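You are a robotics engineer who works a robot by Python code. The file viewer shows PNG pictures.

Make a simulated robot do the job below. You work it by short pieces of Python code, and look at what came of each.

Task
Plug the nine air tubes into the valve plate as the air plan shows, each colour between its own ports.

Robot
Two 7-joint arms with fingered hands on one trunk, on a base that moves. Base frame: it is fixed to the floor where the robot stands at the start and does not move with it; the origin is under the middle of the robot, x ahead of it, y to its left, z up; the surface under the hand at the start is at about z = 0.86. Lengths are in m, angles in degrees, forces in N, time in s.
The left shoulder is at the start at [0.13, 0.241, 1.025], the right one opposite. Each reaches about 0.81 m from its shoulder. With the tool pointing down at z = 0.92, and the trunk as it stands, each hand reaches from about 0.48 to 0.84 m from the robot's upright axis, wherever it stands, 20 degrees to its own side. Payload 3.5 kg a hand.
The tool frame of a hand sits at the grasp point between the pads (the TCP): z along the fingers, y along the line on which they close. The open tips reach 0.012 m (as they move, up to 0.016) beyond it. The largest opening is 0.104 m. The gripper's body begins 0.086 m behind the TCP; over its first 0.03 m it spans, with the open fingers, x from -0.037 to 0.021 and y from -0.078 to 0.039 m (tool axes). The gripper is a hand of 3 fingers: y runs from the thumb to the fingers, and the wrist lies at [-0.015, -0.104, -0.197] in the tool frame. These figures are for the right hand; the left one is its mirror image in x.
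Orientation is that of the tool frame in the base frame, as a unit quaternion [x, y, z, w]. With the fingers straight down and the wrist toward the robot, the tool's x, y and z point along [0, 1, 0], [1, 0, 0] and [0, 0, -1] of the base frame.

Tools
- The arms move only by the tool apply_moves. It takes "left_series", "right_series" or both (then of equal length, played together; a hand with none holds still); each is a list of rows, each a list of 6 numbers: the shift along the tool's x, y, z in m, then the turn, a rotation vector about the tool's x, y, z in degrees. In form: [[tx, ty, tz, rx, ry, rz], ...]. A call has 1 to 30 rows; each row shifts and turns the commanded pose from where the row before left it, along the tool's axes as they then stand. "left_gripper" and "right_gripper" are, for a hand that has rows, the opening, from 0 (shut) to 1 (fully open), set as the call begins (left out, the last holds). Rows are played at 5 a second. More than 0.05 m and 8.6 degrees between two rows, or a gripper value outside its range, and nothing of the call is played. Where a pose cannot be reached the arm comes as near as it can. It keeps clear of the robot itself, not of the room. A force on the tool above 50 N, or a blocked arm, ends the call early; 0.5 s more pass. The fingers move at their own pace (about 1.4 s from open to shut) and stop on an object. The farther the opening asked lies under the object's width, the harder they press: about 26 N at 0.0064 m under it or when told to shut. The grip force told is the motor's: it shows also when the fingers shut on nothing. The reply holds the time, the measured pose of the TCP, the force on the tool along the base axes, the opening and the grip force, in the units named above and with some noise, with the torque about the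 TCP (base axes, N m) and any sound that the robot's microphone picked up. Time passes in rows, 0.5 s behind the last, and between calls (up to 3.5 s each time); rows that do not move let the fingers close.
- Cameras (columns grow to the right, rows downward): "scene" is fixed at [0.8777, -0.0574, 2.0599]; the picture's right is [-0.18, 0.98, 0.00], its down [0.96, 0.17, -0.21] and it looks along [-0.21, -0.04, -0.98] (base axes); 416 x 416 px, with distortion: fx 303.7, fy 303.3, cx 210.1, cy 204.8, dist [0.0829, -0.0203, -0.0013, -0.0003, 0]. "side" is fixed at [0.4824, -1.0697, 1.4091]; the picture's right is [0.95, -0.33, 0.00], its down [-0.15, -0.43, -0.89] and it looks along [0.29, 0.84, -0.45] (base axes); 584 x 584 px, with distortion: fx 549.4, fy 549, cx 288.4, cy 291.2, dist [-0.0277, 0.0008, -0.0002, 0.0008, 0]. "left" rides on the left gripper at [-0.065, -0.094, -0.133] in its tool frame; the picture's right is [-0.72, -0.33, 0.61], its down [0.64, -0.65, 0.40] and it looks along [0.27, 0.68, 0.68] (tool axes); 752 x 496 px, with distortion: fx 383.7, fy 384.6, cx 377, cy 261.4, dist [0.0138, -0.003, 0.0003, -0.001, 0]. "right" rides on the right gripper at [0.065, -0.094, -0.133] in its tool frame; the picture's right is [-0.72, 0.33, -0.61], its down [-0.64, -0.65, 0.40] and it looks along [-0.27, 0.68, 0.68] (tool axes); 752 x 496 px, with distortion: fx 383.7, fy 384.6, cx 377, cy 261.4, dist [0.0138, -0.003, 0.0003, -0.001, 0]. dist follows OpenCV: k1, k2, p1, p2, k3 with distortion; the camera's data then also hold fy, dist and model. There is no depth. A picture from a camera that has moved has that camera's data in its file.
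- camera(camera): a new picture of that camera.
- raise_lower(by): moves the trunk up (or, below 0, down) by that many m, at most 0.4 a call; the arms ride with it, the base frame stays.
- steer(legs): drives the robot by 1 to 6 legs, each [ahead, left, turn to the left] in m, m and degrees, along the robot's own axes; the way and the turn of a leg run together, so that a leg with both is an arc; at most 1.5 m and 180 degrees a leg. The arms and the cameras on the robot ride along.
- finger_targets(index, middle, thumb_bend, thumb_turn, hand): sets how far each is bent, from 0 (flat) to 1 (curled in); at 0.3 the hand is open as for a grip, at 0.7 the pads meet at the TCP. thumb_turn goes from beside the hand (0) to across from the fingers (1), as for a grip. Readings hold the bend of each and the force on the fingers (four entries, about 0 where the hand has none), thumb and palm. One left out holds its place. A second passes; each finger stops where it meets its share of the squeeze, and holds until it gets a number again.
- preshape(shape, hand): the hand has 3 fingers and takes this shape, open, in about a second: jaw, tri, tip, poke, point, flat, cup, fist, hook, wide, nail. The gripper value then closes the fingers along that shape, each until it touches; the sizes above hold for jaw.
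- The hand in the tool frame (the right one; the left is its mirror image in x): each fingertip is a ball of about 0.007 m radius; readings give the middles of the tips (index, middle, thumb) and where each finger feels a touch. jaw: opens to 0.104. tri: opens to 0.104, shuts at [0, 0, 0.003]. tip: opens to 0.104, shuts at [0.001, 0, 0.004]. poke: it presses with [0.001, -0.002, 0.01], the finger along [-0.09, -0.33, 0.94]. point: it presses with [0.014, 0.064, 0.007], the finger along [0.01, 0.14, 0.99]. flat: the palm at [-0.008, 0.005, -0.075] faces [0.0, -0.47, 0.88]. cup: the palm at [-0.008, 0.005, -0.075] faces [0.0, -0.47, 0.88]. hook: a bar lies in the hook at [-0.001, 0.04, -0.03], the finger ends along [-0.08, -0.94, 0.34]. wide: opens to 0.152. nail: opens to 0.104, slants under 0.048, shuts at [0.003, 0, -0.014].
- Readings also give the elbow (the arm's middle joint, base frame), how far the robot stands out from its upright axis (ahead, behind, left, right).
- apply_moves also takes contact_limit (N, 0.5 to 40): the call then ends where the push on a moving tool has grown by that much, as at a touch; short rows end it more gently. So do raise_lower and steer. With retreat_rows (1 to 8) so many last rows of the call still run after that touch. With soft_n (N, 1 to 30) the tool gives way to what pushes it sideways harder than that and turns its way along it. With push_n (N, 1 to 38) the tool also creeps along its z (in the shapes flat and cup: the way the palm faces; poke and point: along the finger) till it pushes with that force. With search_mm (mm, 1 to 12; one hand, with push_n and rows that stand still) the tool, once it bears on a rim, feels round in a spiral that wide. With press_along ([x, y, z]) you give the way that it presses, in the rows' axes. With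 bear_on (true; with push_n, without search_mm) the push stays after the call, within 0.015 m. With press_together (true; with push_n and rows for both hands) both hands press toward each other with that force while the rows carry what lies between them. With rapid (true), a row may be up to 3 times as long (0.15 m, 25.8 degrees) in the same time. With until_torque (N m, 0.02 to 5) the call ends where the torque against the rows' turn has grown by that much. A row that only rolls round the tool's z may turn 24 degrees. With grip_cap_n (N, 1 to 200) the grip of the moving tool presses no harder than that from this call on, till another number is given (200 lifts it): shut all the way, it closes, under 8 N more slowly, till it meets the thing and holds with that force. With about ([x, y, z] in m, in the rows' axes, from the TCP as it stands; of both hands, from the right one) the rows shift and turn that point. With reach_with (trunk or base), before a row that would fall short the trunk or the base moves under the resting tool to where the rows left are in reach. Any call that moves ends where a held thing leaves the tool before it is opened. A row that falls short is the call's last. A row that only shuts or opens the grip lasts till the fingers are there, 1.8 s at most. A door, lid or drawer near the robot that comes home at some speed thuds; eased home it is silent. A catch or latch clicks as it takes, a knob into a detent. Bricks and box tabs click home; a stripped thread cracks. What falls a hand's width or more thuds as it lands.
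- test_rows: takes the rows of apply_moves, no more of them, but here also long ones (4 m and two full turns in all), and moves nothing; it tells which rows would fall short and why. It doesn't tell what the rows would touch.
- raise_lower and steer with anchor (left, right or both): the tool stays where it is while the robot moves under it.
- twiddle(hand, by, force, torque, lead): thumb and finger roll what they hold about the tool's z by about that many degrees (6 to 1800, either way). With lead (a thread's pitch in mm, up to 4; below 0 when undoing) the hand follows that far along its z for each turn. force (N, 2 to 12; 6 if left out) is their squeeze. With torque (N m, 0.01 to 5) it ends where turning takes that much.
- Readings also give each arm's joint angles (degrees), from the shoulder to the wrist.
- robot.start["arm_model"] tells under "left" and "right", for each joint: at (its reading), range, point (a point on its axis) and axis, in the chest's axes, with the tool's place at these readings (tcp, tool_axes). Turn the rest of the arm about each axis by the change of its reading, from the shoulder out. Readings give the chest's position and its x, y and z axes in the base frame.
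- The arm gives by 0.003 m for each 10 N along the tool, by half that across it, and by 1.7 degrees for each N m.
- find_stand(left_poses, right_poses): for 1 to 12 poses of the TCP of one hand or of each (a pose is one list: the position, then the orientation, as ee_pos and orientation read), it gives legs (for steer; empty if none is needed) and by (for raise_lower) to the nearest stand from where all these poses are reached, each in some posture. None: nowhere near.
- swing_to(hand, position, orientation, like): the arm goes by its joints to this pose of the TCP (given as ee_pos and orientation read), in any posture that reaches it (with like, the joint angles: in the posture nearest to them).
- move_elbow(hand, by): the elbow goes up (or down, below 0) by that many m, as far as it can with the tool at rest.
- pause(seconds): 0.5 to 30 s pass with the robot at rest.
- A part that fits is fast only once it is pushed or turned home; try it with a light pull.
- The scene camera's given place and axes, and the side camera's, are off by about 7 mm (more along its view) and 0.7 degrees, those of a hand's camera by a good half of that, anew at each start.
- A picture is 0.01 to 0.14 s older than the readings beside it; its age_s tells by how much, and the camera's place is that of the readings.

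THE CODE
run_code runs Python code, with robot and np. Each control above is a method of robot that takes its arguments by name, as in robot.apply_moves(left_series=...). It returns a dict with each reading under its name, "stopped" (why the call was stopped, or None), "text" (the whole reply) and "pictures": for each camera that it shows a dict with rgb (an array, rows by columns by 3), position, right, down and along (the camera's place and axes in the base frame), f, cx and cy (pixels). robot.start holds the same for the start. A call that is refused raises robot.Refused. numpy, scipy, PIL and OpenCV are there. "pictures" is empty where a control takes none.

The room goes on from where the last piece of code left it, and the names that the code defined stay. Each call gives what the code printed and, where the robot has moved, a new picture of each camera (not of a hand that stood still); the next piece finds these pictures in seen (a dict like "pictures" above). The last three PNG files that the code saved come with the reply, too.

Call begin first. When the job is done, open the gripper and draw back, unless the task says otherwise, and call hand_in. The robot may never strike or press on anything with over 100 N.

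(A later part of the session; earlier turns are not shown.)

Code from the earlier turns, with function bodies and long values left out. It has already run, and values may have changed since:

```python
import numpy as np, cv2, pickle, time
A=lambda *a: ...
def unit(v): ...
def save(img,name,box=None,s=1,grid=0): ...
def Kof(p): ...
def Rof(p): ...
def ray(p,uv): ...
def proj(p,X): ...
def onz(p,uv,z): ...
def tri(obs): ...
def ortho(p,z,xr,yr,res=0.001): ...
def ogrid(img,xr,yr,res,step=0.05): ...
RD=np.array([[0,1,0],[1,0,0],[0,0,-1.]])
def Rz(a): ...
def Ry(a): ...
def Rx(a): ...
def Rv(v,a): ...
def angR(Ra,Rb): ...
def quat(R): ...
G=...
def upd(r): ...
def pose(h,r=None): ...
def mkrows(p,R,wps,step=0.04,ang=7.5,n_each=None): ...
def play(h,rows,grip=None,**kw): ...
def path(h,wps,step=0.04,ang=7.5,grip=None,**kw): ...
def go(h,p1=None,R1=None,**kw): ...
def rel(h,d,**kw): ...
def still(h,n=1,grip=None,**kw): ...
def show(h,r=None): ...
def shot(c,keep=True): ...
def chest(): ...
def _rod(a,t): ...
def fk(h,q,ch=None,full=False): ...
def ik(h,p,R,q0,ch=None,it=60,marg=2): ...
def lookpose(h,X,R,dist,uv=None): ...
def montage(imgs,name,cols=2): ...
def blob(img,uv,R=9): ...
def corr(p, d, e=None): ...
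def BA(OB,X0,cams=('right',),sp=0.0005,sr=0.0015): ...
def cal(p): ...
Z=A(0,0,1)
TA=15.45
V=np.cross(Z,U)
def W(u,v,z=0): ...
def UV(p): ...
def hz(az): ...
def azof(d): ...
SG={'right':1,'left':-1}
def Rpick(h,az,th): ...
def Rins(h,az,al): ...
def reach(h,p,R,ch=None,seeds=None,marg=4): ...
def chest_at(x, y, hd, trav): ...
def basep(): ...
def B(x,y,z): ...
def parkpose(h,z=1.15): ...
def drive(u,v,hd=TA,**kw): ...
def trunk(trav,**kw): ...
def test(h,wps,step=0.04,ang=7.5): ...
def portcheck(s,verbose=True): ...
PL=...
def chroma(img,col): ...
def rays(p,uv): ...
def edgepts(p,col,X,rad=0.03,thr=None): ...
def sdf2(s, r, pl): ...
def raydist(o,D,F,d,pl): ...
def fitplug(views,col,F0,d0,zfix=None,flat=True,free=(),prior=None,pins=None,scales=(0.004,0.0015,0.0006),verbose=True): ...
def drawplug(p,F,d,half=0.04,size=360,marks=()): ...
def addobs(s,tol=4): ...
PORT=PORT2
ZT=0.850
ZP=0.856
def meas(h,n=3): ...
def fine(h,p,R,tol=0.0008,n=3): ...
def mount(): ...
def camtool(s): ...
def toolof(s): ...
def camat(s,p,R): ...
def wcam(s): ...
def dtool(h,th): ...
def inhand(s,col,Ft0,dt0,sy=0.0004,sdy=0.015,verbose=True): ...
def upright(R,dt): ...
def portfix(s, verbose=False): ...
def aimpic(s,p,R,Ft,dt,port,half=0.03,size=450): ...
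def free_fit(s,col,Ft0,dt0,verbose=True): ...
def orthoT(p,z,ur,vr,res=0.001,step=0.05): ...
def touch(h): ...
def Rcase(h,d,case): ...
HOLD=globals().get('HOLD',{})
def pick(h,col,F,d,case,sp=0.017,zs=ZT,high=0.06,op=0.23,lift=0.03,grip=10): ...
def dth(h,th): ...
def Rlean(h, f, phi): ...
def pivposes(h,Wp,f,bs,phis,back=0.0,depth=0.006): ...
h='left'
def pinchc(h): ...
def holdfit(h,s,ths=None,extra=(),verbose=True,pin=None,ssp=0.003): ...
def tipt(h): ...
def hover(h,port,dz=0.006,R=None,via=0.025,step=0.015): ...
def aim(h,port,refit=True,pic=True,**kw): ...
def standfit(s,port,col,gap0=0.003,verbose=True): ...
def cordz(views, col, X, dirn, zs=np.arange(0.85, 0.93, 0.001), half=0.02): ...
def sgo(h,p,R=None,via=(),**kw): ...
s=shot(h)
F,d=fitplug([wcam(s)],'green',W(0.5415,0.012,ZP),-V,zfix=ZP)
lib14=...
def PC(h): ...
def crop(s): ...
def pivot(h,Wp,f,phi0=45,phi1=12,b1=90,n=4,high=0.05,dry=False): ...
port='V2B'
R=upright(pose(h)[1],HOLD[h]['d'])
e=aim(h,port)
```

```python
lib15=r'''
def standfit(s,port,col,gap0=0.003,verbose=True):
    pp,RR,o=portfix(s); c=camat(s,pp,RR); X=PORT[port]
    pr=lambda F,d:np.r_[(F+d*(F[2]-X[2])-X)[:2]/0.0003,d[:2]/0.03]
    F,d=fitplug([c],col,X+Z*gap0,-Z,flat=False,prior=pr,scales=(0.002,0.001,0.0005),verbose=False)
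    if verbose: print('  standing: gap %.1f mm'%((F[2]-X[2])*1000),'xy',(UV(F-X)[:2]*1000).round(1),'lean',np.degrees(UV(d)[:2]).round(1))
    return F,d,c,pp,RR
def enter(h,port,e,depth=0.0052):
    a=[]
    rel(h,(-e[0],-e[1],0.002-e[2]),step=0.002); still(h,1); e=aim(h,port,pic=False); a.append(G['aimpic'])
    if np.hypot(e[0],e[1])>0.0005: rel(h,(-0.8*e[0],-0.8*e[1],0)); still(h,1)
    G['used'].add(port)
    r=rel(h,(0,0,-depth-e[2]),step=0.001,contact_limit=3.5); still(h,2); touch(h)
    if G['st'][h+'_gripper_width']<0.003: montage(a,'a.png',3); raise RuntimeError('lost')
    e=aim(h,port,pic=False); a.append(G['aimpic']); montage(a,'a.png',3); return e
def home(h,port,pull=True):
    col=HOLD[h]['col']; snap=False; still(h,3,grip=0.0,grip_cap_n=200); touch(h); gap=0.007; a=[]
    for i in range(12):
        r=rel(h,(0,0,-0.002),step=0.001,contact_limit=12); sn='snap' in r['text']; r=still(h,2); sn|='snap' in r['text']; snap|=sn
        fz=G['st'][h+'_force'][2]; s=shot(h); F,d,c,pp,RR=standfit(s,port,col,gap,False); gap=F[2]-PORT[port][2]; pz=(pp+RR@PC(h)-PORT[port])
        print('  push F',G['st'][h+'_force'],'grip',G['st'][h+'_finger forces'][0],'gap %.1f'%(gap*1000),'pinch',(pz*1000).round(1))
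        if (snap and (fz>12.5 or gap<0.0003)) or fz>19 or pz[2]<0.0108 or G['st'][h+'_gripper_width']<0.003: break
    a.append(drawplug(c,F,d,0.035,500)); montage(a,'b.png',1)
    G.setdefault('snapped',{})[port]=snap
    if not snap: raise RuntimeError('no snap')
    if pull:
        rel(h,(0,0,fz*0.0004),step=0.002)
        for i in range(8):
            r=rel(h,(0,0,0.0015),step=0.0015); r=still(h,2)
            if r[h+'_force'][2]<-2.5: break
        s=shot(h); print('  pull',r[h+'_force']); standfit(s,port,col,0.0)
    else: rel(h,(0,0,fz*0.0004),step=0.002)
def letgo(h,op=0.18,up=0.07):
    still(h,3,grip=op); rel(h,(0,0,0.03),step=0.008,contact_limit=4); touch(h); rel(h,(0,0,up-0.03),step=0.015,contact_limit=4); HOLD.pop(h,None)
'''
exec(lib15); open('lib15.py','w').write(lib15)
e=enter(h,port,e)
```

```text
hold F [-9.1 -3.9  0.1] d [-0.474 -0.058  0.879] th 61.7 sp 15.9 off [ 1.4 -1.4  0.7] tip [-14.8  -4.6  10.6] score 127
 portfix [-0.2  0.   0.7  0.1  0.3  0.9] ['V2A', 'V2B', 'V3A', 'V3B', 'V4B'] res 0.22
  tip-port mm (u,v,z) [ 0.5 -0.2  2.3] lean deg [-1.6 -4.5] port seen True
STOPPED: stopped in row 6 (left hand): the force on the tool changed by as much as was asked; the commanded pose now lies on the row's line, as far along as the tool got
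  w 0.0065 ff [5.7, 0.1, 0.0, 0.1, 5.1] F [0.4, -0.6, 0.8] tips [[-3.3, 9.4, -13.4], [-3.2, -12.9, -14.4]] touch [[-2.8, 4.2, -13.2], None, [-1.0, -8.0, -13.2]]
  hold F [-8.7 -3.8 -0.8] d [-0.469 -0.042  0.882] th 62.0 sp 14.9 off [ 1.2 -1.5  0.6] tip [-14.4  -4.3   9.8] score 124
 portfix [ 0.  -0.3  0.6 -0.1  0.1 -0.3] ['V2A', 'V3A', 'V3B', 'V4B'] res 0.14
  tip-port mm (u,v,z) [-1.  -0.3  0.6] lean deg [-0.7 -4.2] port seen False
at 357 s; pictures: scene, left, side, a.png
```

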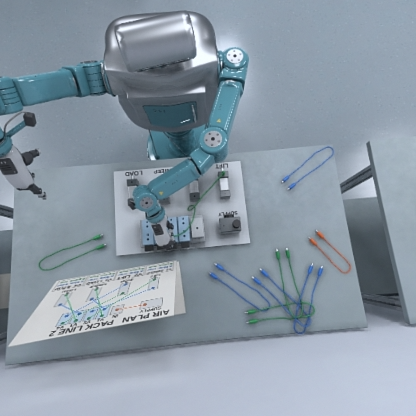

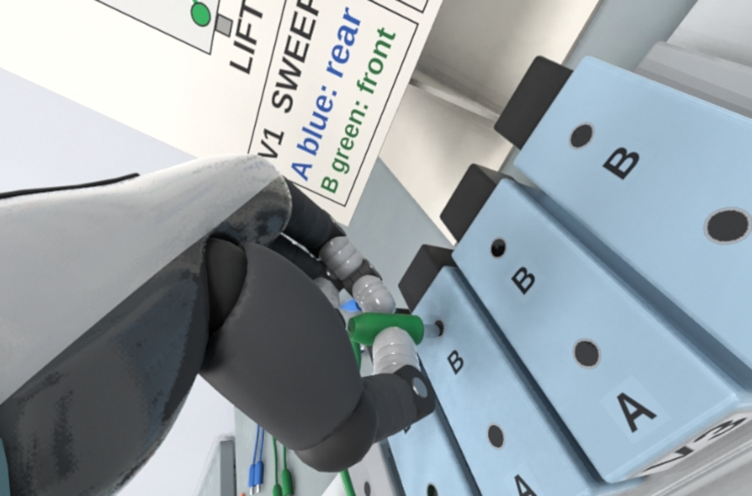

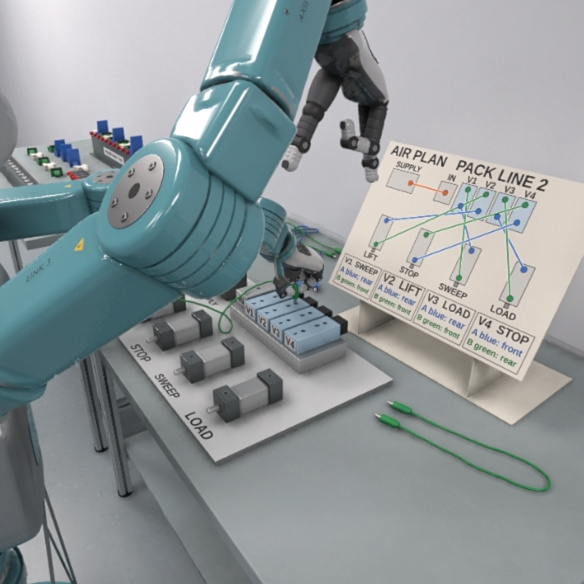

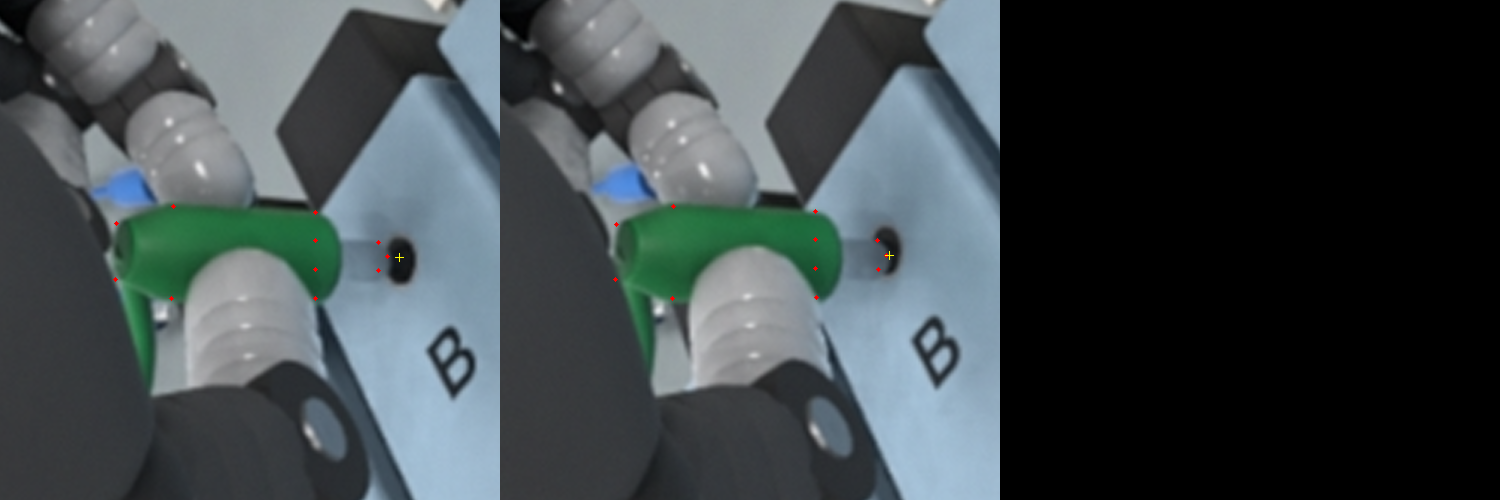

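```python
lib16=r'''
PL.update(R=0.00605)
def pinline(ct,F,d,s0=0.0045,s1=0.0085,rp=0.0029):
    n=unit(np.cross(d,F-ct['position'])); ts=np.arange(-0.006,0.00601,0.0001); ss=np.linspace(s0,s1,9)
    P=F+ss[:,None,None]*d+ts[None,:,None]*n; uv=proj(ct,P.reshape(-1,3)).reshape(len(ss),len(ts),2).astype(np.float32)
    I=cv2.remap(ct['rgb'].astype(np.float32),uv[...,0],uv[...,1],cv2.INTER_CUBIC).mean(0)
    I=cv2.GaussianBlur(I[None],(0,0),1.5)[0]; g=np.linalg.norm(np.gradient(I,axis=0),axis=1); k=int(round(rp/0.0001)); c=len(ts)//2
    idx=np.arange(c-18,c+19); sc=np.sqrt(g[idx-k]*g[idx+k]); i=sc.argmax()
    return F+d*(s0+s1)/2+n*ts[idx[i]],float(sc[i]),float(ts[idx[i]])
def holdfit(h,s,ths=None,extra=(),verbose=True,pin=None,ssp=0.003,usepin=True):
    H=HOLD[h]; c0=PC(h).copy(); best=None; ct=camtool(s); pr=[None]
    def prior(F,d):
        v=F-c0; sp=v@d; off=v-d*sp; n=np.cross(d,[0,1,0])
        r=np.r_[(sp-H['sp'])/ssp,off[1]/0.0003,off@n/0.001,d[1]/0.04]
        if pr[0] is not None:
            m=unit(np.cross(d,pr[0]-ct['position'])); r=np.r_[r,((F-pr[0])@m)/0.00005]
        return r
    uv=edgepts(ct,H['col'],c0+dth(h,H['th'])*0.005); D=rays(ct,uv)
    kw=dict(flat=False,prior=prior,verbose=False,pins=None if pin is None else [(ct,np.array(pin,float))])
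    for th in (ths if ths is not None else [H['th']-10,H['th'],H['th']+10]):
        d0=dth(h,th); F,d=fitplug([ct]+list(extra),H['col'],c0+d0*H['sp'],d0,scales=(0.002,0.001,0.0005),**kw)
        v,ss=raydist(ct['position'],D,F,d,PL); sc=np.exp(-(v/0.0004)**2)[ss>-0.031].sum()-0.5*(prior(F,d)**2).sum()
        if best is None or sc>best[0]: best=(sc,F,d)
    _,F,d=best; q=''
    if usepin:
        X,sc,t=pinline(ct,F,d); q='pin %.1f/%.2f'%(sc,t*1000)
        if sc>1.0 and abs(t)<0.0016:
            pr[0]=X; F,d=fitplug([ct]+list(extra),H['col'],F,d,scales=(0.0007,0.0005),**kw); q+='*'
    th=np.degrees(np.arctan2(d[2],d[0]*H['sx'])); v=F-c0
    if verbose: print('  hold d',d.round(2),'th %.1f sp %.1f'%(th,v@d*1000),'off',((v-d*(v@d))*1000).round(1),'tip',((F+d*PL['pin'])*1000).round(1),'score %.0f'%best[0],q)
    H['F']=F; H['d']=d; H['th']=th
    return F,d
'''
exec(lib16); open('lib16.py','w').write(lib16)
for s in G['shots'][-4:]: holdfit(h,s)
G['used'].discard(port)
rel(h,(0,0,0.003),step=0.001); still(h,1); e=aim(h,port)
```

```text
hold d [-0.39 -0.04  0.92] th 66.9 sp 17.2 off [ 2.1 -0.4  0.9] tip [-12.4  -3.3  13.2] score 107 pin 10.0/-0.30*
  hold d [-0.45 -0.07  0.89] th 63.0 sp 16.7 off [ 2.3 -0.6  1.1] tip [-13.7  -4.2  12.1] score 130 pin 6.1/-0.50*
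  hold d [-0.46 -0.07  0.89] th 62.8 sp 16.7 off [ 2.3 -0.6  1.1] tip [-13.8  -4.2  12.1] score 129 pin 5.4/-0.50*
  hold d [-0.44 -0.05  0.9 ] th 63.9 sp 15.9 off [ 2.2 -0.7  1.1] tip [-13.   -3.6  11.6] score 127 pin 5.1/-0.50*
  hold d [-0.45 -0.06  0.89] th 63.3 sp 16.3 off [ 2.3 -0.6  1.1] tip [-13.4  -3.8  11.9] score 130 pin 5.5/-0.60*
 portfix [-0.2 -0.7  0.9  0.2 -0.   0.4] ['V2A', 'V2B', 'V3A', 'V3B', 'V4B'] res 0.17
  tip-port mm (u,v,z) [-0.5  2.3  1.3] lean deg [-1.5 -2.9] port seen True
at 359 s; pictures: scene, side, a.png
```

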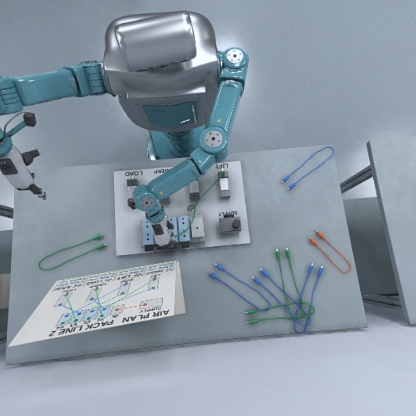

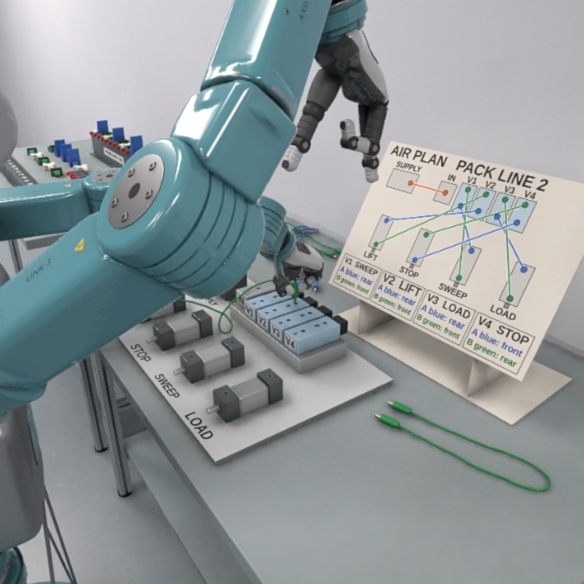

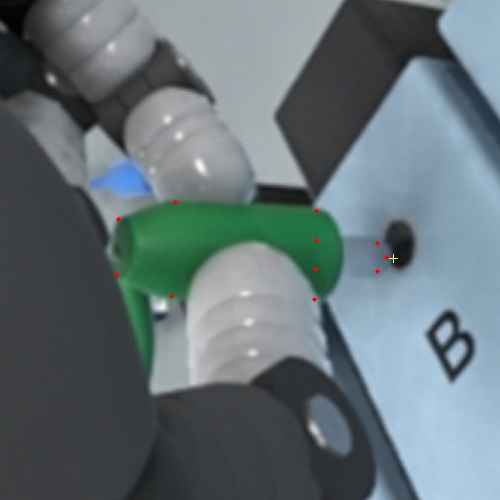

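```python
lib17=r'''
def PC(h): return A(SG[h]*0.003,-0.0021,-0.0145)
def enter(h,port,e,depth=0.0052,tries=3):
    a=[]
    for k in range(4):
        dz=max(0.0008,min(e[2]-0.0035,0.004))
        if e[2]-dz<0.0006: break
        if k>0 and np.hypot(e[0],e[1])<0.0005: break
        rel(h,(-e[0],-e[1],-dz),step=0.002); still(h,1); e=aim(h,port,pic=False)
    a.append(G['aimpic']); G['used'].add(port)
    for k in range(tries):
        if np.hypot(e[0],e[1])>0.0004: rel(h,(-e[0],-e[1],-0.0003 if e[2]>0.0005 else 0),step=0.001); still(h,1)
        r=rel(h,(0,0,-depth-e[2]),step=0.001,contact_limit=3.0); still(h,2); touch(h)
        if G['st'][h+'_gripper_width']<0.003: montage(a,'a.png',3); raise RuntimeError('lost')
        e=aim(h,port,pic=False); a.append(G['aimpic'])
        if e[2]<-0.0028: break
    montage(a,'a.png',4); return e
'''
exec(lib17); open('lib17.py','w').write(lib17)
rel(h,(0,0,0.004),step=0.002); rel(h,(0,0,-0.001)); still(h,1); e=aim(h,port,pic=False)
e=enter(h,port,e)
```

```text
hold d [-0.44 -0.05  0.89] th 63.6 sp 16.0 off [ 1.9 -0.5  0.9] tip [-13.5  -3.9  11.5] score 132 pin 5.1/-0.40*
 portfix [ 0.1 -0.   0.5 -0.1  0.1  1.1] ['V2A', 'V2B', 'V3A', 'V3B', 'V4B'] res 0.18
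  tip-port mm (u,v,z) [0.8 1.6 4.4] lean deg [-0.8 -2.6] port seen True
  hold d [-0.46 -0.07  0.88] th 62.3 sp 15.8 off [ 1.9 -0.6  1. ] tip [-14.   -4.6  11. ] score 133 pin 3.9/-0.60*
 portfix [ 0.1 -0.1  0.2  0.8  0.1  0.4] ['V2A', 'V2B', 'V3A', 'V3B', 'V4B'] res 0.25
  tip-port mm (u,v,z) [-1.8 -0.5  3.5] lean deg [-2.3 -3.9] port seen True
  hold d [-0.45 -0.05  0.89] th 63.3 sp 15.9 off [ 1.9 -0.6  0.9] tip [-13.7  -4.2  11.3] score 133 pin 3.9/-0.60*
 portfix [-0.3 -0.3  1.1  0.   0.7  0.4] ['V2A', 'V2B', 'V3A', 'V3B', 'V4B'] res 0.33
  tip-port mm (u,v,z) [0.8 0.1 3. ] lean deg [-1.4 -2.9] port seen True
  hold d [-0.45 -0.05  0.89] th 63.2 sp 15.9 off [ 1.9 -0.5  0.9] tip [-13.6  -4.2  11.3] score 132 pin 4.8/-0.50*
 portfix [ 0.2  0.2  0.9  1.  -0.   0.7] ['V2A', 'V2B', 'V3A', 'V3B', 'V4B'] res 0.53
  tip-port mm (u,v,z) [-0.2  0.2  2. ] lean deg [-1.3 -2.9] port seen True
STOPPED: stopped in row 8 (left hand): the force on the tool changed by as much as was asked; the commanded pose now lies on the row's line, as far along as the tool got
  w 0.0061 ff [7.3, 0.1, 0.0, 0.0, 7.4] F [0.2, -0.3, -0.3] tips [[-3.3, 9.4, -13.4], [-1.6, -13.0, -14.6]] touch [[-2.8, 4.8, -11.2], None, [-2.3, -7.7, -11.5]]
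  hold d [-0.5  -0.06  0.87] th 60.1 sp 15.2 off [ 2.1 -0.6  1.2] tip [-14.4  -4.3  10.2] score 127 pin 2.7/-0.20*
 portfix [ 0.4 -0.3  0.8 -0.2  0.   0.7] ['V2A', 'V3A', 'V3B', 'V4B'] res 0.1
  tip-port mm (u,v,z) [-0.2 -1.1 -2.7] lean deg [-1.8 -6. ] port seen False
STOPPED: stopped in row 3 (left hand): the force on the tool changed by as much as was asked; the commanded pose now lies on the row's line, as far along as the tool got
  w 0.0059 ff [8.9, 0.1, 0.1, 0.0, 9.0] F [-0.2, 0.1, 0.8] tips [[-2.5, 9.1, -13.2], [-1.6, -13.0, -14.6]] touch [[-3.1, 4.6, -11.3], None, [-2.7, -7.6, -9.2]]
  hold d [-0.53 -0.05  0.85] th 57.8 sp 15.3 off [ 2.  -0.5  1.2] tip [-15.5  -4.1   9.7] score 128 pin 1.8/-0.10*
 portfix [-0.  -0.   0.9  0.2  0.4 -0.6] ['V2A', 'V3A', 'V3B', 'V4B'] res 0.14
  tip-port mm (u,v,z) [-0.2 -1.3 -2.7] lean deg [-1.4 -8.3] port seen False
STOPPED: stopped in row 3 (left hand): the force on the tool changed by as much as was asked; the commanded pose now lies on the row's line, as far along as the tool got
  w 0.0057 ff [9.1, 0.0, 0.0, 0.1, 8.8] F [-0.7, -0.5, 0.5] tips [[-2.5, 9.1, -13.2], [-2.5, -13.8, -15.0]] touch [[-3.1, 4.7, -11.1], None, [-2.8, -8.0, -10.5]]
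  hold d [-0.55 -0.03  0.83] th 56.6 sp 15.5 off [ 2.  -0.5  1.3] tip [-16.2  -3.5   9.8] score 131 pin 2.5/-0.10*
 portfix [ 0.3 -0.   0.  -0.1  0.4 -0. ] ['V2A', 'V3A', 'V3B', 'V4B'] res 0.12
  tip-port mm (u,v,z) [ 0.2 -0.7 -2.9] lean deg [-0.1 -9.6] port seen False
at 371 s; pictures: scene, left, side, a.png
```

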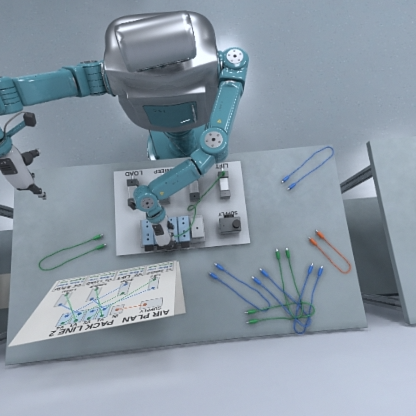

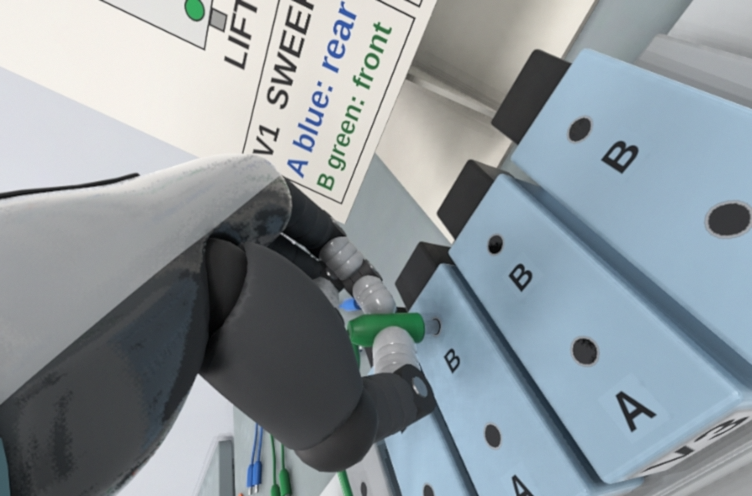

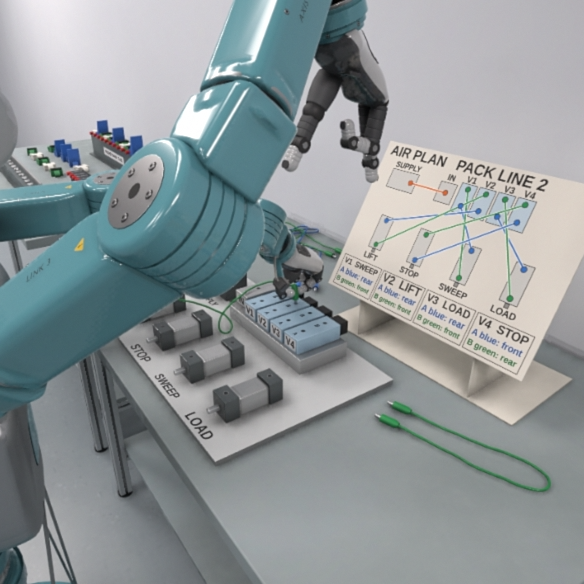

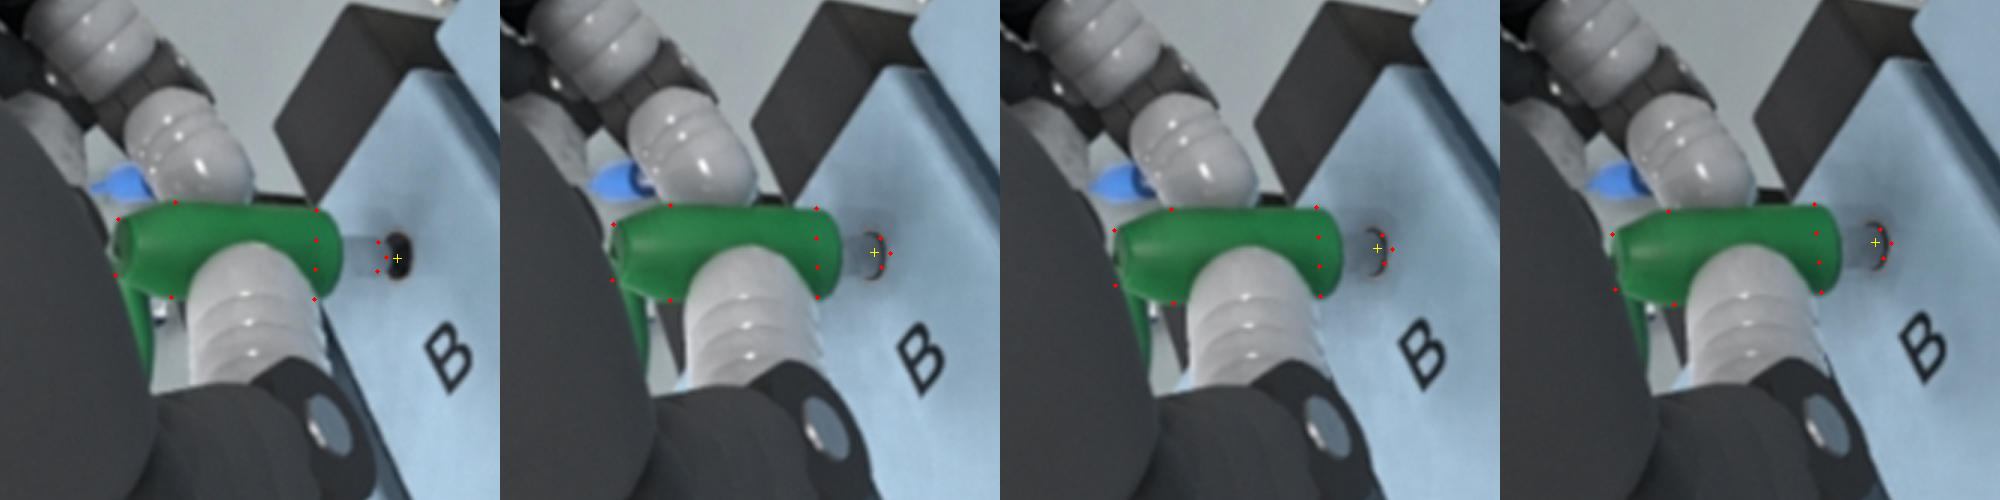

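```python
lib18=r'''
def straighten(h,port,down=0.001,gain=1.0):
    H=HOLD[h]; R=pose(h)[1]; d=R@H['d']; L=(H['F']-PC(h))@H['d']+0.010
    m=d*L*gain; m[2]=-down; rel(h,m,step=0.001,contact_limit=6); still(h,1); touch(h); return aim(h,port,pic=False)
'''
exec(lib18); open('lib18.py','w').write(lib18)
e=straighten(h,port); a=[G['aimpic']]
r=rel(h,(0,0,-0.003),step=0.001,contact_limit=6); still(h,2); touch(h); e=aim(h,port,pic=False); a.append(G['aimpic'])
montage(a,'a.png')
```

```text
w 0.0056 ff [10.8, 0.1, 0.0, 0.0, 10.8] F [0.1, 1.5, 2.1] tips [[-2.5, 9.1, -13.2], [-2.1, -13.7, -14.7]] touch [[-1.9, 5.4, -10.6], None, [-2.2, -7.6, -10.3]]
  hold d [-0.44 -0.06  0.9 ] th 64.0 sp 15.3 off [ 1.9 -0.5  0.9] tip [-13.   -4.3  10.9] score 124 pin 3.2/-0.10*
 portfix [-0.4  0.2  0.9 -0.3  0.3 -0.1] ['V2A', 'V3A', 'V3B', 'V4B'] res 0.08
  tip-port mm (u,v,z) [-0.4 -1.1 -2.7] lean deg [-1.7 -2.1] port seen False
  w 0.0057 ff [11.1, 0.1, 0.0, 0.0, 11.9] F [-0.4, 0.4, 5.8] tips [[-2.5, 9.1, -13.2], [-2.1, -13.7, -14.7]] touch [[-1.8, 4.9, -9.7], None, [-2.2, -7.7, -9.6]]
  hold d [-0.39 -0.07  0.92] th 66.8 sp 15.2 off [ 1.9 -0.6  0.8] tip [-11.7  -4.5  11.3] score 121 pin 4.0/-0.70*
 portfix [-1.  -0.3  0.3 -0.3 -0.2  0.6] ['V2A', 'V3A', 'V3B', 'V4B'] res 0.08
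  tip-port mm (u,v,z) [-0.4  0.  -5.3] lean deg [-1.9  0.6] port seen False
at 375 s; pictures: scene, left, side, a.png
```

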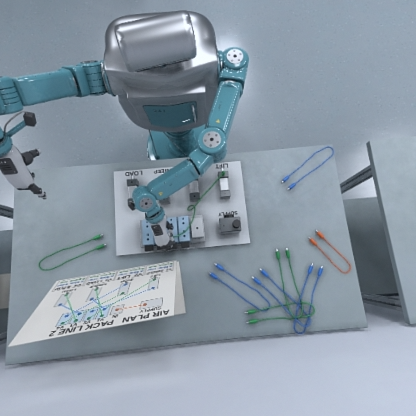

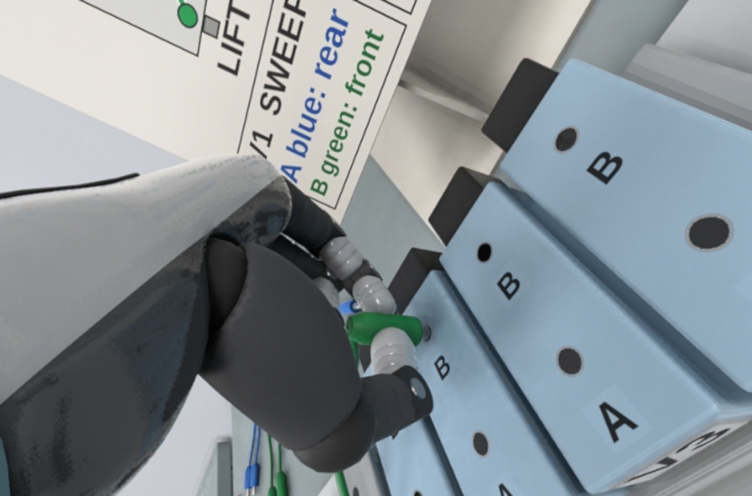

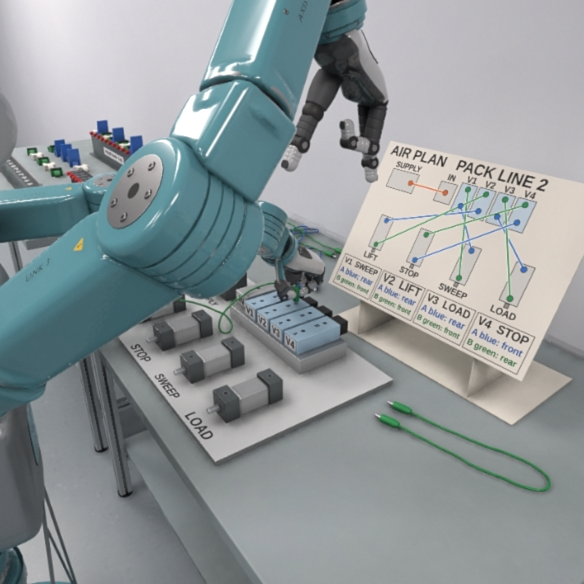

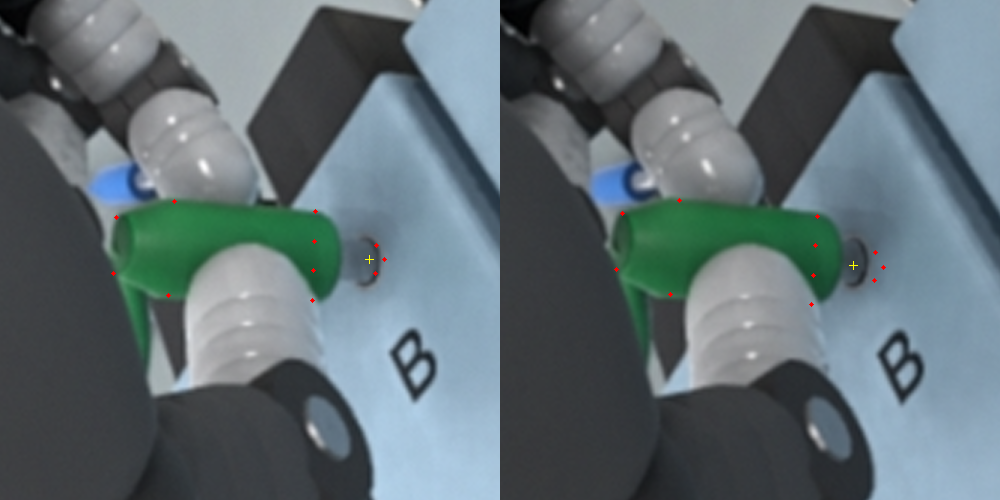

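```python
home(h,port); letgo(h)
sgo(h,W(0.60,-0.15,1.12),Rz(TA-10)@Ry(10)@RD); still(h,1); s=shot(h)
print(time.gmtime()[3:6])
```

```text
w 0.0051 ff [23.5, 0.1, 0.1, 0.0, 24.2] F [-1.4, 0.7, 6.0] tips [[-2.2, 10.2, -12.8], [-2.1, -13.7, -14.7]] touch [[-2.6, 4.3, -9.8], None, [-2.5, -7.5, -8.5]]
  push F [-2.1, 0.3, 7.5] grip 23.6 gap 6.7 pinch [ 1.9 -2.4 21.4]
  push F [-1.2, 0.9, 8.5] grip 24.0 gap 6.6 pinch [ 1.8 -2.5 21.3]
  push F [-3.6, 2.0, 10.9] grip 24.2 gap 6.0 pinch [ 2.2 -3.1 20.6]
  push F [-3.2, 1.0, 14.0] grip 24.8 gap 5.4 pinch [ 2.1 -3.2 20. ]
  >> heard: snap
  push F [-4.2, 2.0, 9.8] grip 23.7 gap 0.9 pinch [ 2.1 -3.2 15.8]
  push F [-5.3, 2.0, 13.7] grip 23.6 gap 0.8 pinch [ 2.  -3.2 15.5]
  off target left 0.0052 0.1
  pull [-3.8, 1.8, -3.4]
  standing: gap 0.7 mm xy [-0.  -0.4] lean [-0.2  0.5]
  w 0.0186 ff [0.0, 0.1, 0.0, 0.0, 0.1] F [0.0, 0.4, 0.6] tips [[-3.0, 16.4, -12.5], [-1.2, -17.2, -15.2]] touch None
(3, 48, 27)
at 396 s; pictures: scene, left, side, b.png
```

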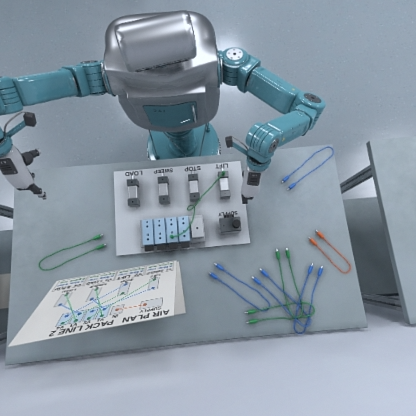

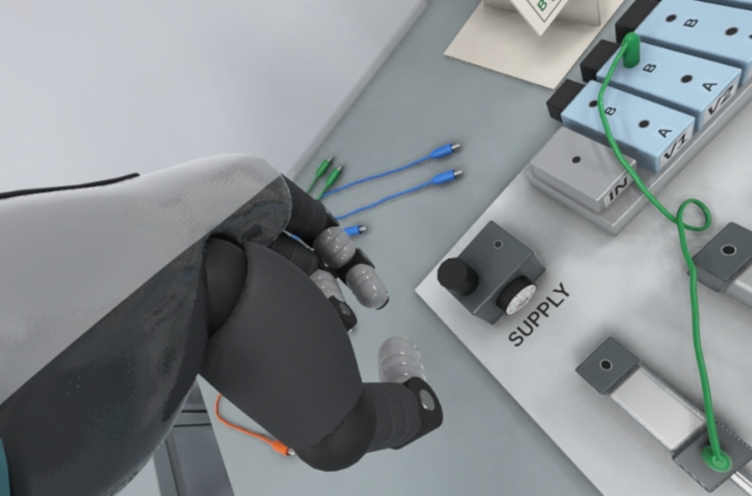

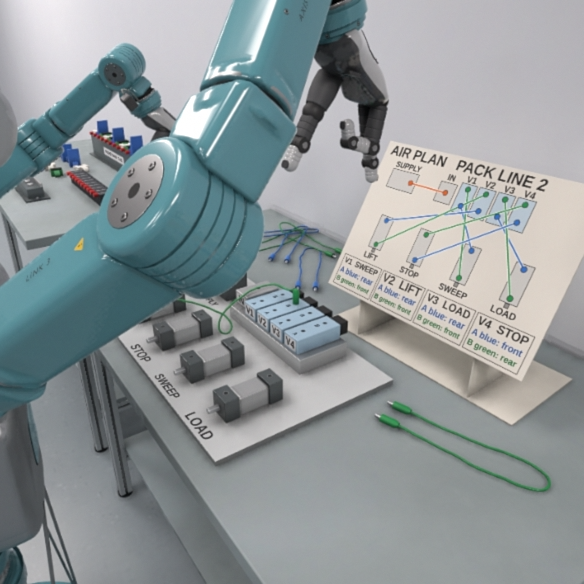

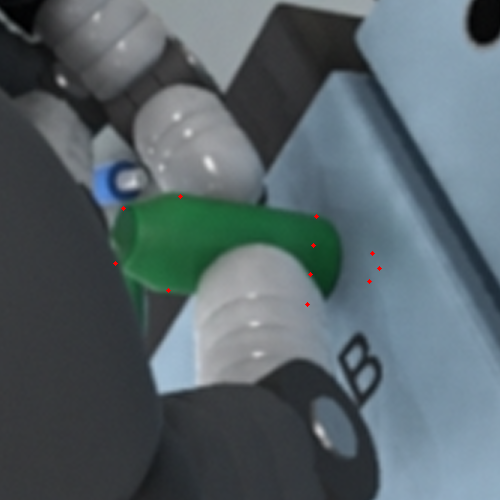

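```python
lib19=r'''
def home(h,port,pull=True):
    col=HOLD[h]['col']; snap=False; still(h,3,grip=0.0,grip_cap_n=200); gap=0.007; a=[]; log=[]
    for i in range(14):
        Fv=A(G['st'][h+'_force']); m=np.clip(np.sign(Fv)*np.maximum(np.abs(Fv)-0.8,0)*0.0003,-0.001,0.001); m[2]=-0.002
        r=rel(h,m,step=0.001,contact_limit=12); sn='snap' in r['text']; r=still(h,2); sn|='snap' in r['text']; snap|=sn
        fz=G['st'][h+'_force'][2]; s=shot(h); F,d,c,pp,RR=standfit(s,port,col,gap,False); gap=F[2]-PORT[port][2]; pz=(pp+RR@PC(h)-PORT[port])
        log.append('F%s gap %.1f pz %.1f'%(G['st'][h+'_force'],gap*1000,pz[2]*1000))
        if (snap and (fz>12.5 or gap<0.0003)) or fz>19 or pz[2]<0.0108 or G['st'][h+'_gripper_width']<0.003: break
    print('  '+' | '.join(log)); save(drawplug(c,F,d,0.035,400),'b.png')
    G.setdefault('snapped',{})[port]=snap
    if not snap: raise RuntimeError('no snap')
    p,R=pose(h); play(h,mkrows(p,R,[(p+A(0,0,fz*0.0004),R)],0.002))
    if pull:
        for i in range(8):
            r=rel(h,(0,0,0.0015),step=0.0015); r=still(h,2)
            if r[h+'_force'][2]<-2.5: break
        s=shot(h); print('  pull',r[h+'_force'],end=''); standfit(s,port,col,0.0)
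def topview(ur,vr,z=ZP,res=0.001,name='c.png',n=3):
    ss=[shot('scene',False) for _ in range(n)]; p=cal(ss[0]); p['rgb']=np.mean([s['rgb'] for s in ss],0).astype(np.uint8)
    save(orthoT(p,z,ur,vr,res,0.05),name); return p
'''
exec(lib19); open('lib19.py','w').write(lib19)
sgo(h,B(0.48,0.3,1.1),Rz(TA)@Ry(10)@RD)
drive(0.03,-0.15); trunk(0.3,anchor='both')
F=W(0.518,0.043,ZP); d=hz(TA-57); R=Rcase(h,d,'A')
sgo(h,F+A(0,0,0.09),R,grip=0.23); still(h,1); s=shot(h); F,d=fitplug([wcam(s)],'blue',F,d,zfix=ZP)
print(test(h,[(F-A(0,0,0.016),R)]))
pick(h,'blue',F,d,'A',sp=0.0155)
```

```text
base [ 0.0311 -0.1531] 16.2
fit F [0.487  0.1827 0.856 ] az -38.7 el -0.0 [(154, 0.38)] {}
every row is in reach
left fingertips at the last pose, as now bent (base frame): [[0.501, 0.195, 0.852], [0.478, 0.187, 0.886], [0.475, 0.166, 0.854]]
fit F [0.4867 0.1825 0.856 ] az -38.6 el -0.0 [(178, 0.35)] {}
fit F [0.487  0.1821 0.856 ] az -38.2 el -0.0 [(163, 0.28)] {}
STOPPED: stopped in row 3 (left hand): the force on the tool changed by as much as was asked; the commanded pose now lies on the row's line, as far along as the tool got
  touch z 0.8507 expected 0.842
  w 0.024 ff [1.1, 0.0, 0.0, 0.0, 0.0] F [-0.1, -0.7, 0.4] tips [[-1.8, 19.4, -14.4], [-2.6, -19.3, -15.0]] touch [[0.2, 37.8, -17.3], None, None]
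Traceback (most recent call last):
  File "code58", line 30, in <module>
    pick(h,'blue',F,d,'A',sp=0.0155)
    ~~~~^^^^^^^^^^^^^^^^^^^^^^^^^^^^
RuntimeError: touch height off
at 408 s; pictures: scene, right, left, side, a.png
```

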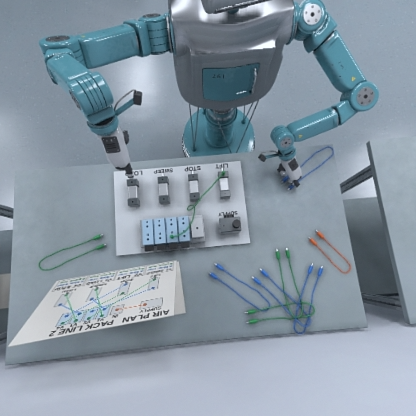

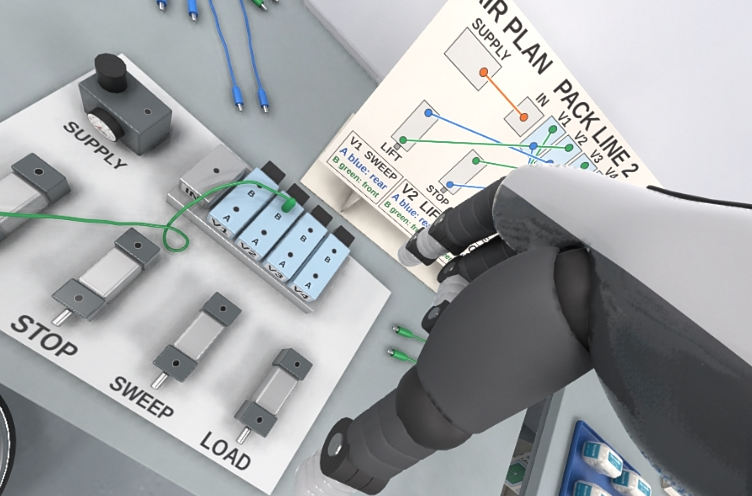

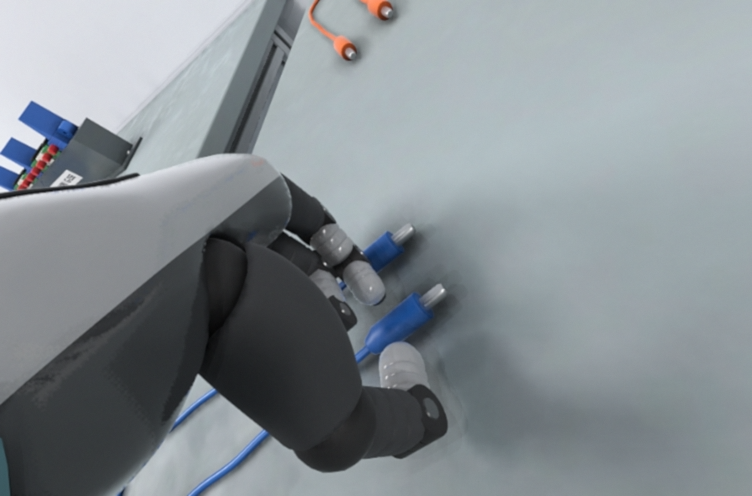

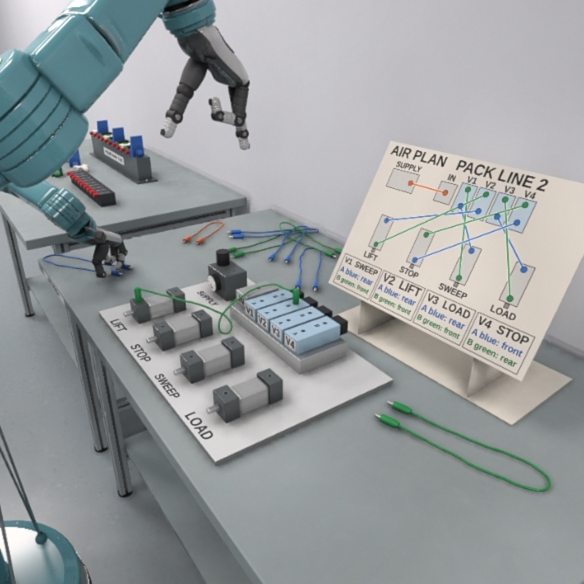

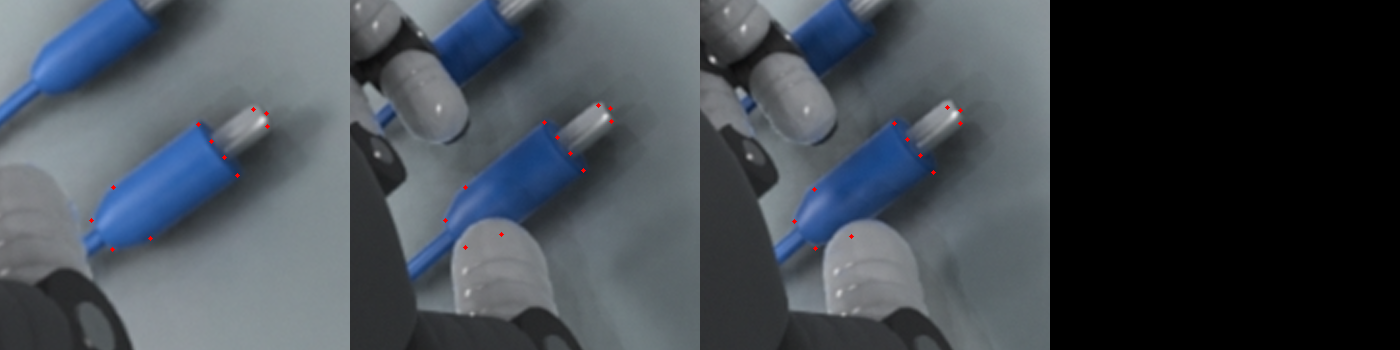

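```python
lib20=r'''
def spread(h,col,F,d,case,mv,zs=ZT):
    R=Rcase(h,d,case); p=F-d*0.013; p[2]=zs+0.0125
    if pose(h)[0][2]<zs+0.04: rel(h,(0,0,zs+0.045-pose(h)[0][2]),step=0.015)
    sgo(h,p+A(0,0,0.035),R); upd(robot.preshape(shape='tip',hand=h)); still(h,1,grip=0.24)
    go(h,p+A(0,0,0.012),R,step=0.012); r=go(h,p,R,step=0.003,contact_limit=2.5)
    if r['stopped']: touch(h); rel(h,(0,0,0.001))
    rel(h,mv,step=0.008,contact_limit=4); upd(robot.pause(seconds=1.5)); rel(h,-unit(mv)*0.004); rel(h,(0,0,0.05),step=0.015)
    upd(robot.preshape(shape='nail',hand=h)); still(h,1,grip=0.23)
def findplugs(c,col,X,rad=0.08,z=ZP,res=0.001):
    # plugs on a level surface near X: blobs thicker than a tube, in a true-scale top view
    u,v,_=UV(X); ur,vr=(u-rad,u+rad),(v-rad,v+rad); im=orthoT(c,z,ur,vr,res,0); m=(chroma(im,col)>0.2).astype(np.uint8)
    o=cv2.morphologyEx(m,cv2.MORPH_OPEN,cv2.getStructuringElement(cv2.MORPH_ELLIPSE,(9,9))); n,l=cv2.connectedComponents(o); out=[]
    for k in range(1,n):
        ys,xs=np.nonzero(l==k)
        if len(ys)<130: continue
        P=np.c_[ur[1]-ys*res,vr[1]-xs*res]; cen=P.mean(0); w,vec=np.linalg.eigh(np.cov(P.T)); ax=vec[:,1]; best=None
        for sg in(1,-1):
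            d=W(*(ax*sg)); r=fitplug([c],col,W(*cen,z)+d*0.014,d,zfix=z,scales=(0.003,0.0015,0.0007),verbose=False)
            if r is None: continue
            F,d=r; pts=np.array([F+d*s for s in(0.005,0.008,0.011)]); uv=proj(c,pts).astype(np.float32); ch=chroma(c['rgb'],col)
            pc=cv2.remap(ch,uv[None,:,0],uv[None,:,1],cv2.INTER_LINEAR).mean()
            v_,s_=raydist(c['position'],rays(c,edgepts(c,col,F-d*0.014)),F,d,PL); sc=np.exp(-(v_/0.0006)**2)[s_>-0.033].sum()*(1 if pc<0.12 else 0.5)
            if best is None or sc>best[0]: best=(sc,F,d)
        if best: out.append(best[1:]); print('  plug',col,UV(best[1])[:2].round(4),'az rel %.0f'%((azof(best[2])-TA+180)%360-180),'score %.0f'%best[0])
    return sorted(out,key=lambda t:np.linalg.norm(t[0]-X))
'''
exec(lib20); open('lib20.py','w').write(lib20)
F=A(0.487,0.1822,ZP); d=hz(-38.4); n=np.cross(d,Z)
spread(h,'blue',F,d,'A',n*0.04)
s=shot(h); L=findplugs(wcam(s),'blue',F+n*0.03)
```

```text
plug blue [0.5517 0.0664] az rel -57 score 108
  plug blue [0.4876 0.0279] az rel -69 score 137
at 423 s; pictures: scene, left, side
```

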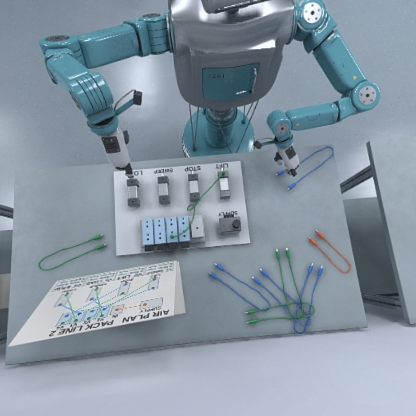

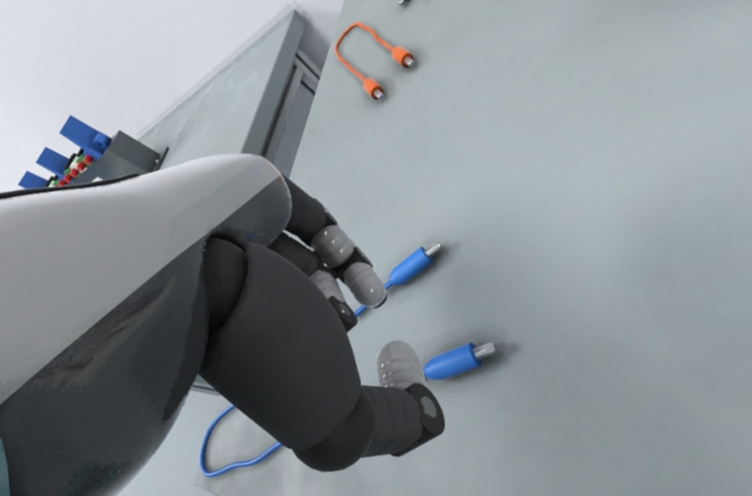

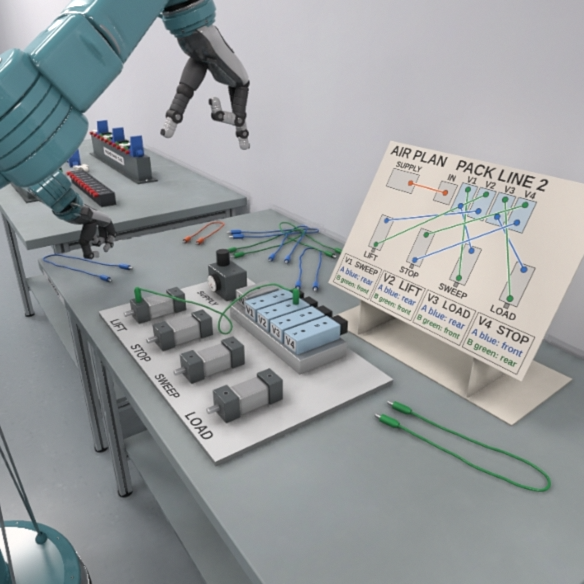

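```python
F,d=L[1]; R=Rcase(h,d,'A'); t=test(h,[(F+A(0,0,0.05),R),(F-A(0,0,0.016),R)]); print(t[:60])
pick(h,'blue',F,d,'A',sp=0.0155)
sgo(h,W(0.55,0.08,1.0),Rz(TA)@RD,step=0.02)
upd(robot.raise_lower(by=0.38)); show(h); touch(h); upd(robot.pause(seconds=2))
```

```text
every row is in reach
left fingertips at the last pose, as n
fit F [0.513  0.2116 0.856 ] az -41.2 el -0.0 [(182, 0.37)] {}
fit F [0.5129 0.2105 0.856 ] az -41.1 el -0.0 [(169, 0.28)] {}
STOPPED: stopped in row 5 (left hand): the force on the tool changed by as much as was asked; the commanded pose now lies on the row's line, as far along as the tool got
  touch z 0.8433 expected 0.842
  w 0.0238 ff [1.2, 0.1, 0.0, 0.1, 0.0] F [-0.7, -0.1, 1.6] tips [[-2.3, 19.2, -14.5], [-2.0, -19.6, -14.9]] touch [[-6.1, 15.5, -7.0], None, None]
  w 0.0084 ff [8.6, 0.1, 0.0, 0.0, 5.5] F [-0.9, -0.1, 3.8] tips [[-3.6, 10.7, -14.3], [-2.8, -12.9, -14.9]] touch [[-5.0, 8.5, -11.0], None, [-1.6, -8.2, -14.6]]
fit F [0.5122 0.2082 0.856 ] az -43.1 el -0.0 [(173, 0.27)] {}
  in tool F [-19.8  -2.8 -13.7] d [-1.    -0.03  -0.003] pinch at 16.8 mm
  w 0.0064 ff [8.5, 0.0, 0.0, 0.1, 8.5] F [-0.9, -0.2, 0.3] tips [[-2.8, 8.7, -13.7], [-3.2, -13.0, -14.9]] touch [[-3.4, 4.9, -13.6], None, [-3.6, -8.5, -15.3]]
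left t 440.5 p [0.5083, 0.2243, 1.3789] F [-0.3, 0.0, -1.0] T [-0.02, 0.01, 0.0] w 0.0065 ff [9.1, 0.0, 0.0, 0.1, 9.1, 0.1] q [61.3, 44.4, -52.9, 106.5, 45.5, -86.1, 48.1]
  w 0.0065 ff [9.1, 0.0, 0.0, 0.1, 9.1] F [-0.3, 0.0, -1.0] tips [[-4.1, 9.3, -13.9], [-3.2, -13.0, -14.9]] touch [[-3.6, 4.1, -13.6], None, [-3.8, -8.1, -15.6]]
at 443 s; pictures: scene, right, left, side, a.png
```

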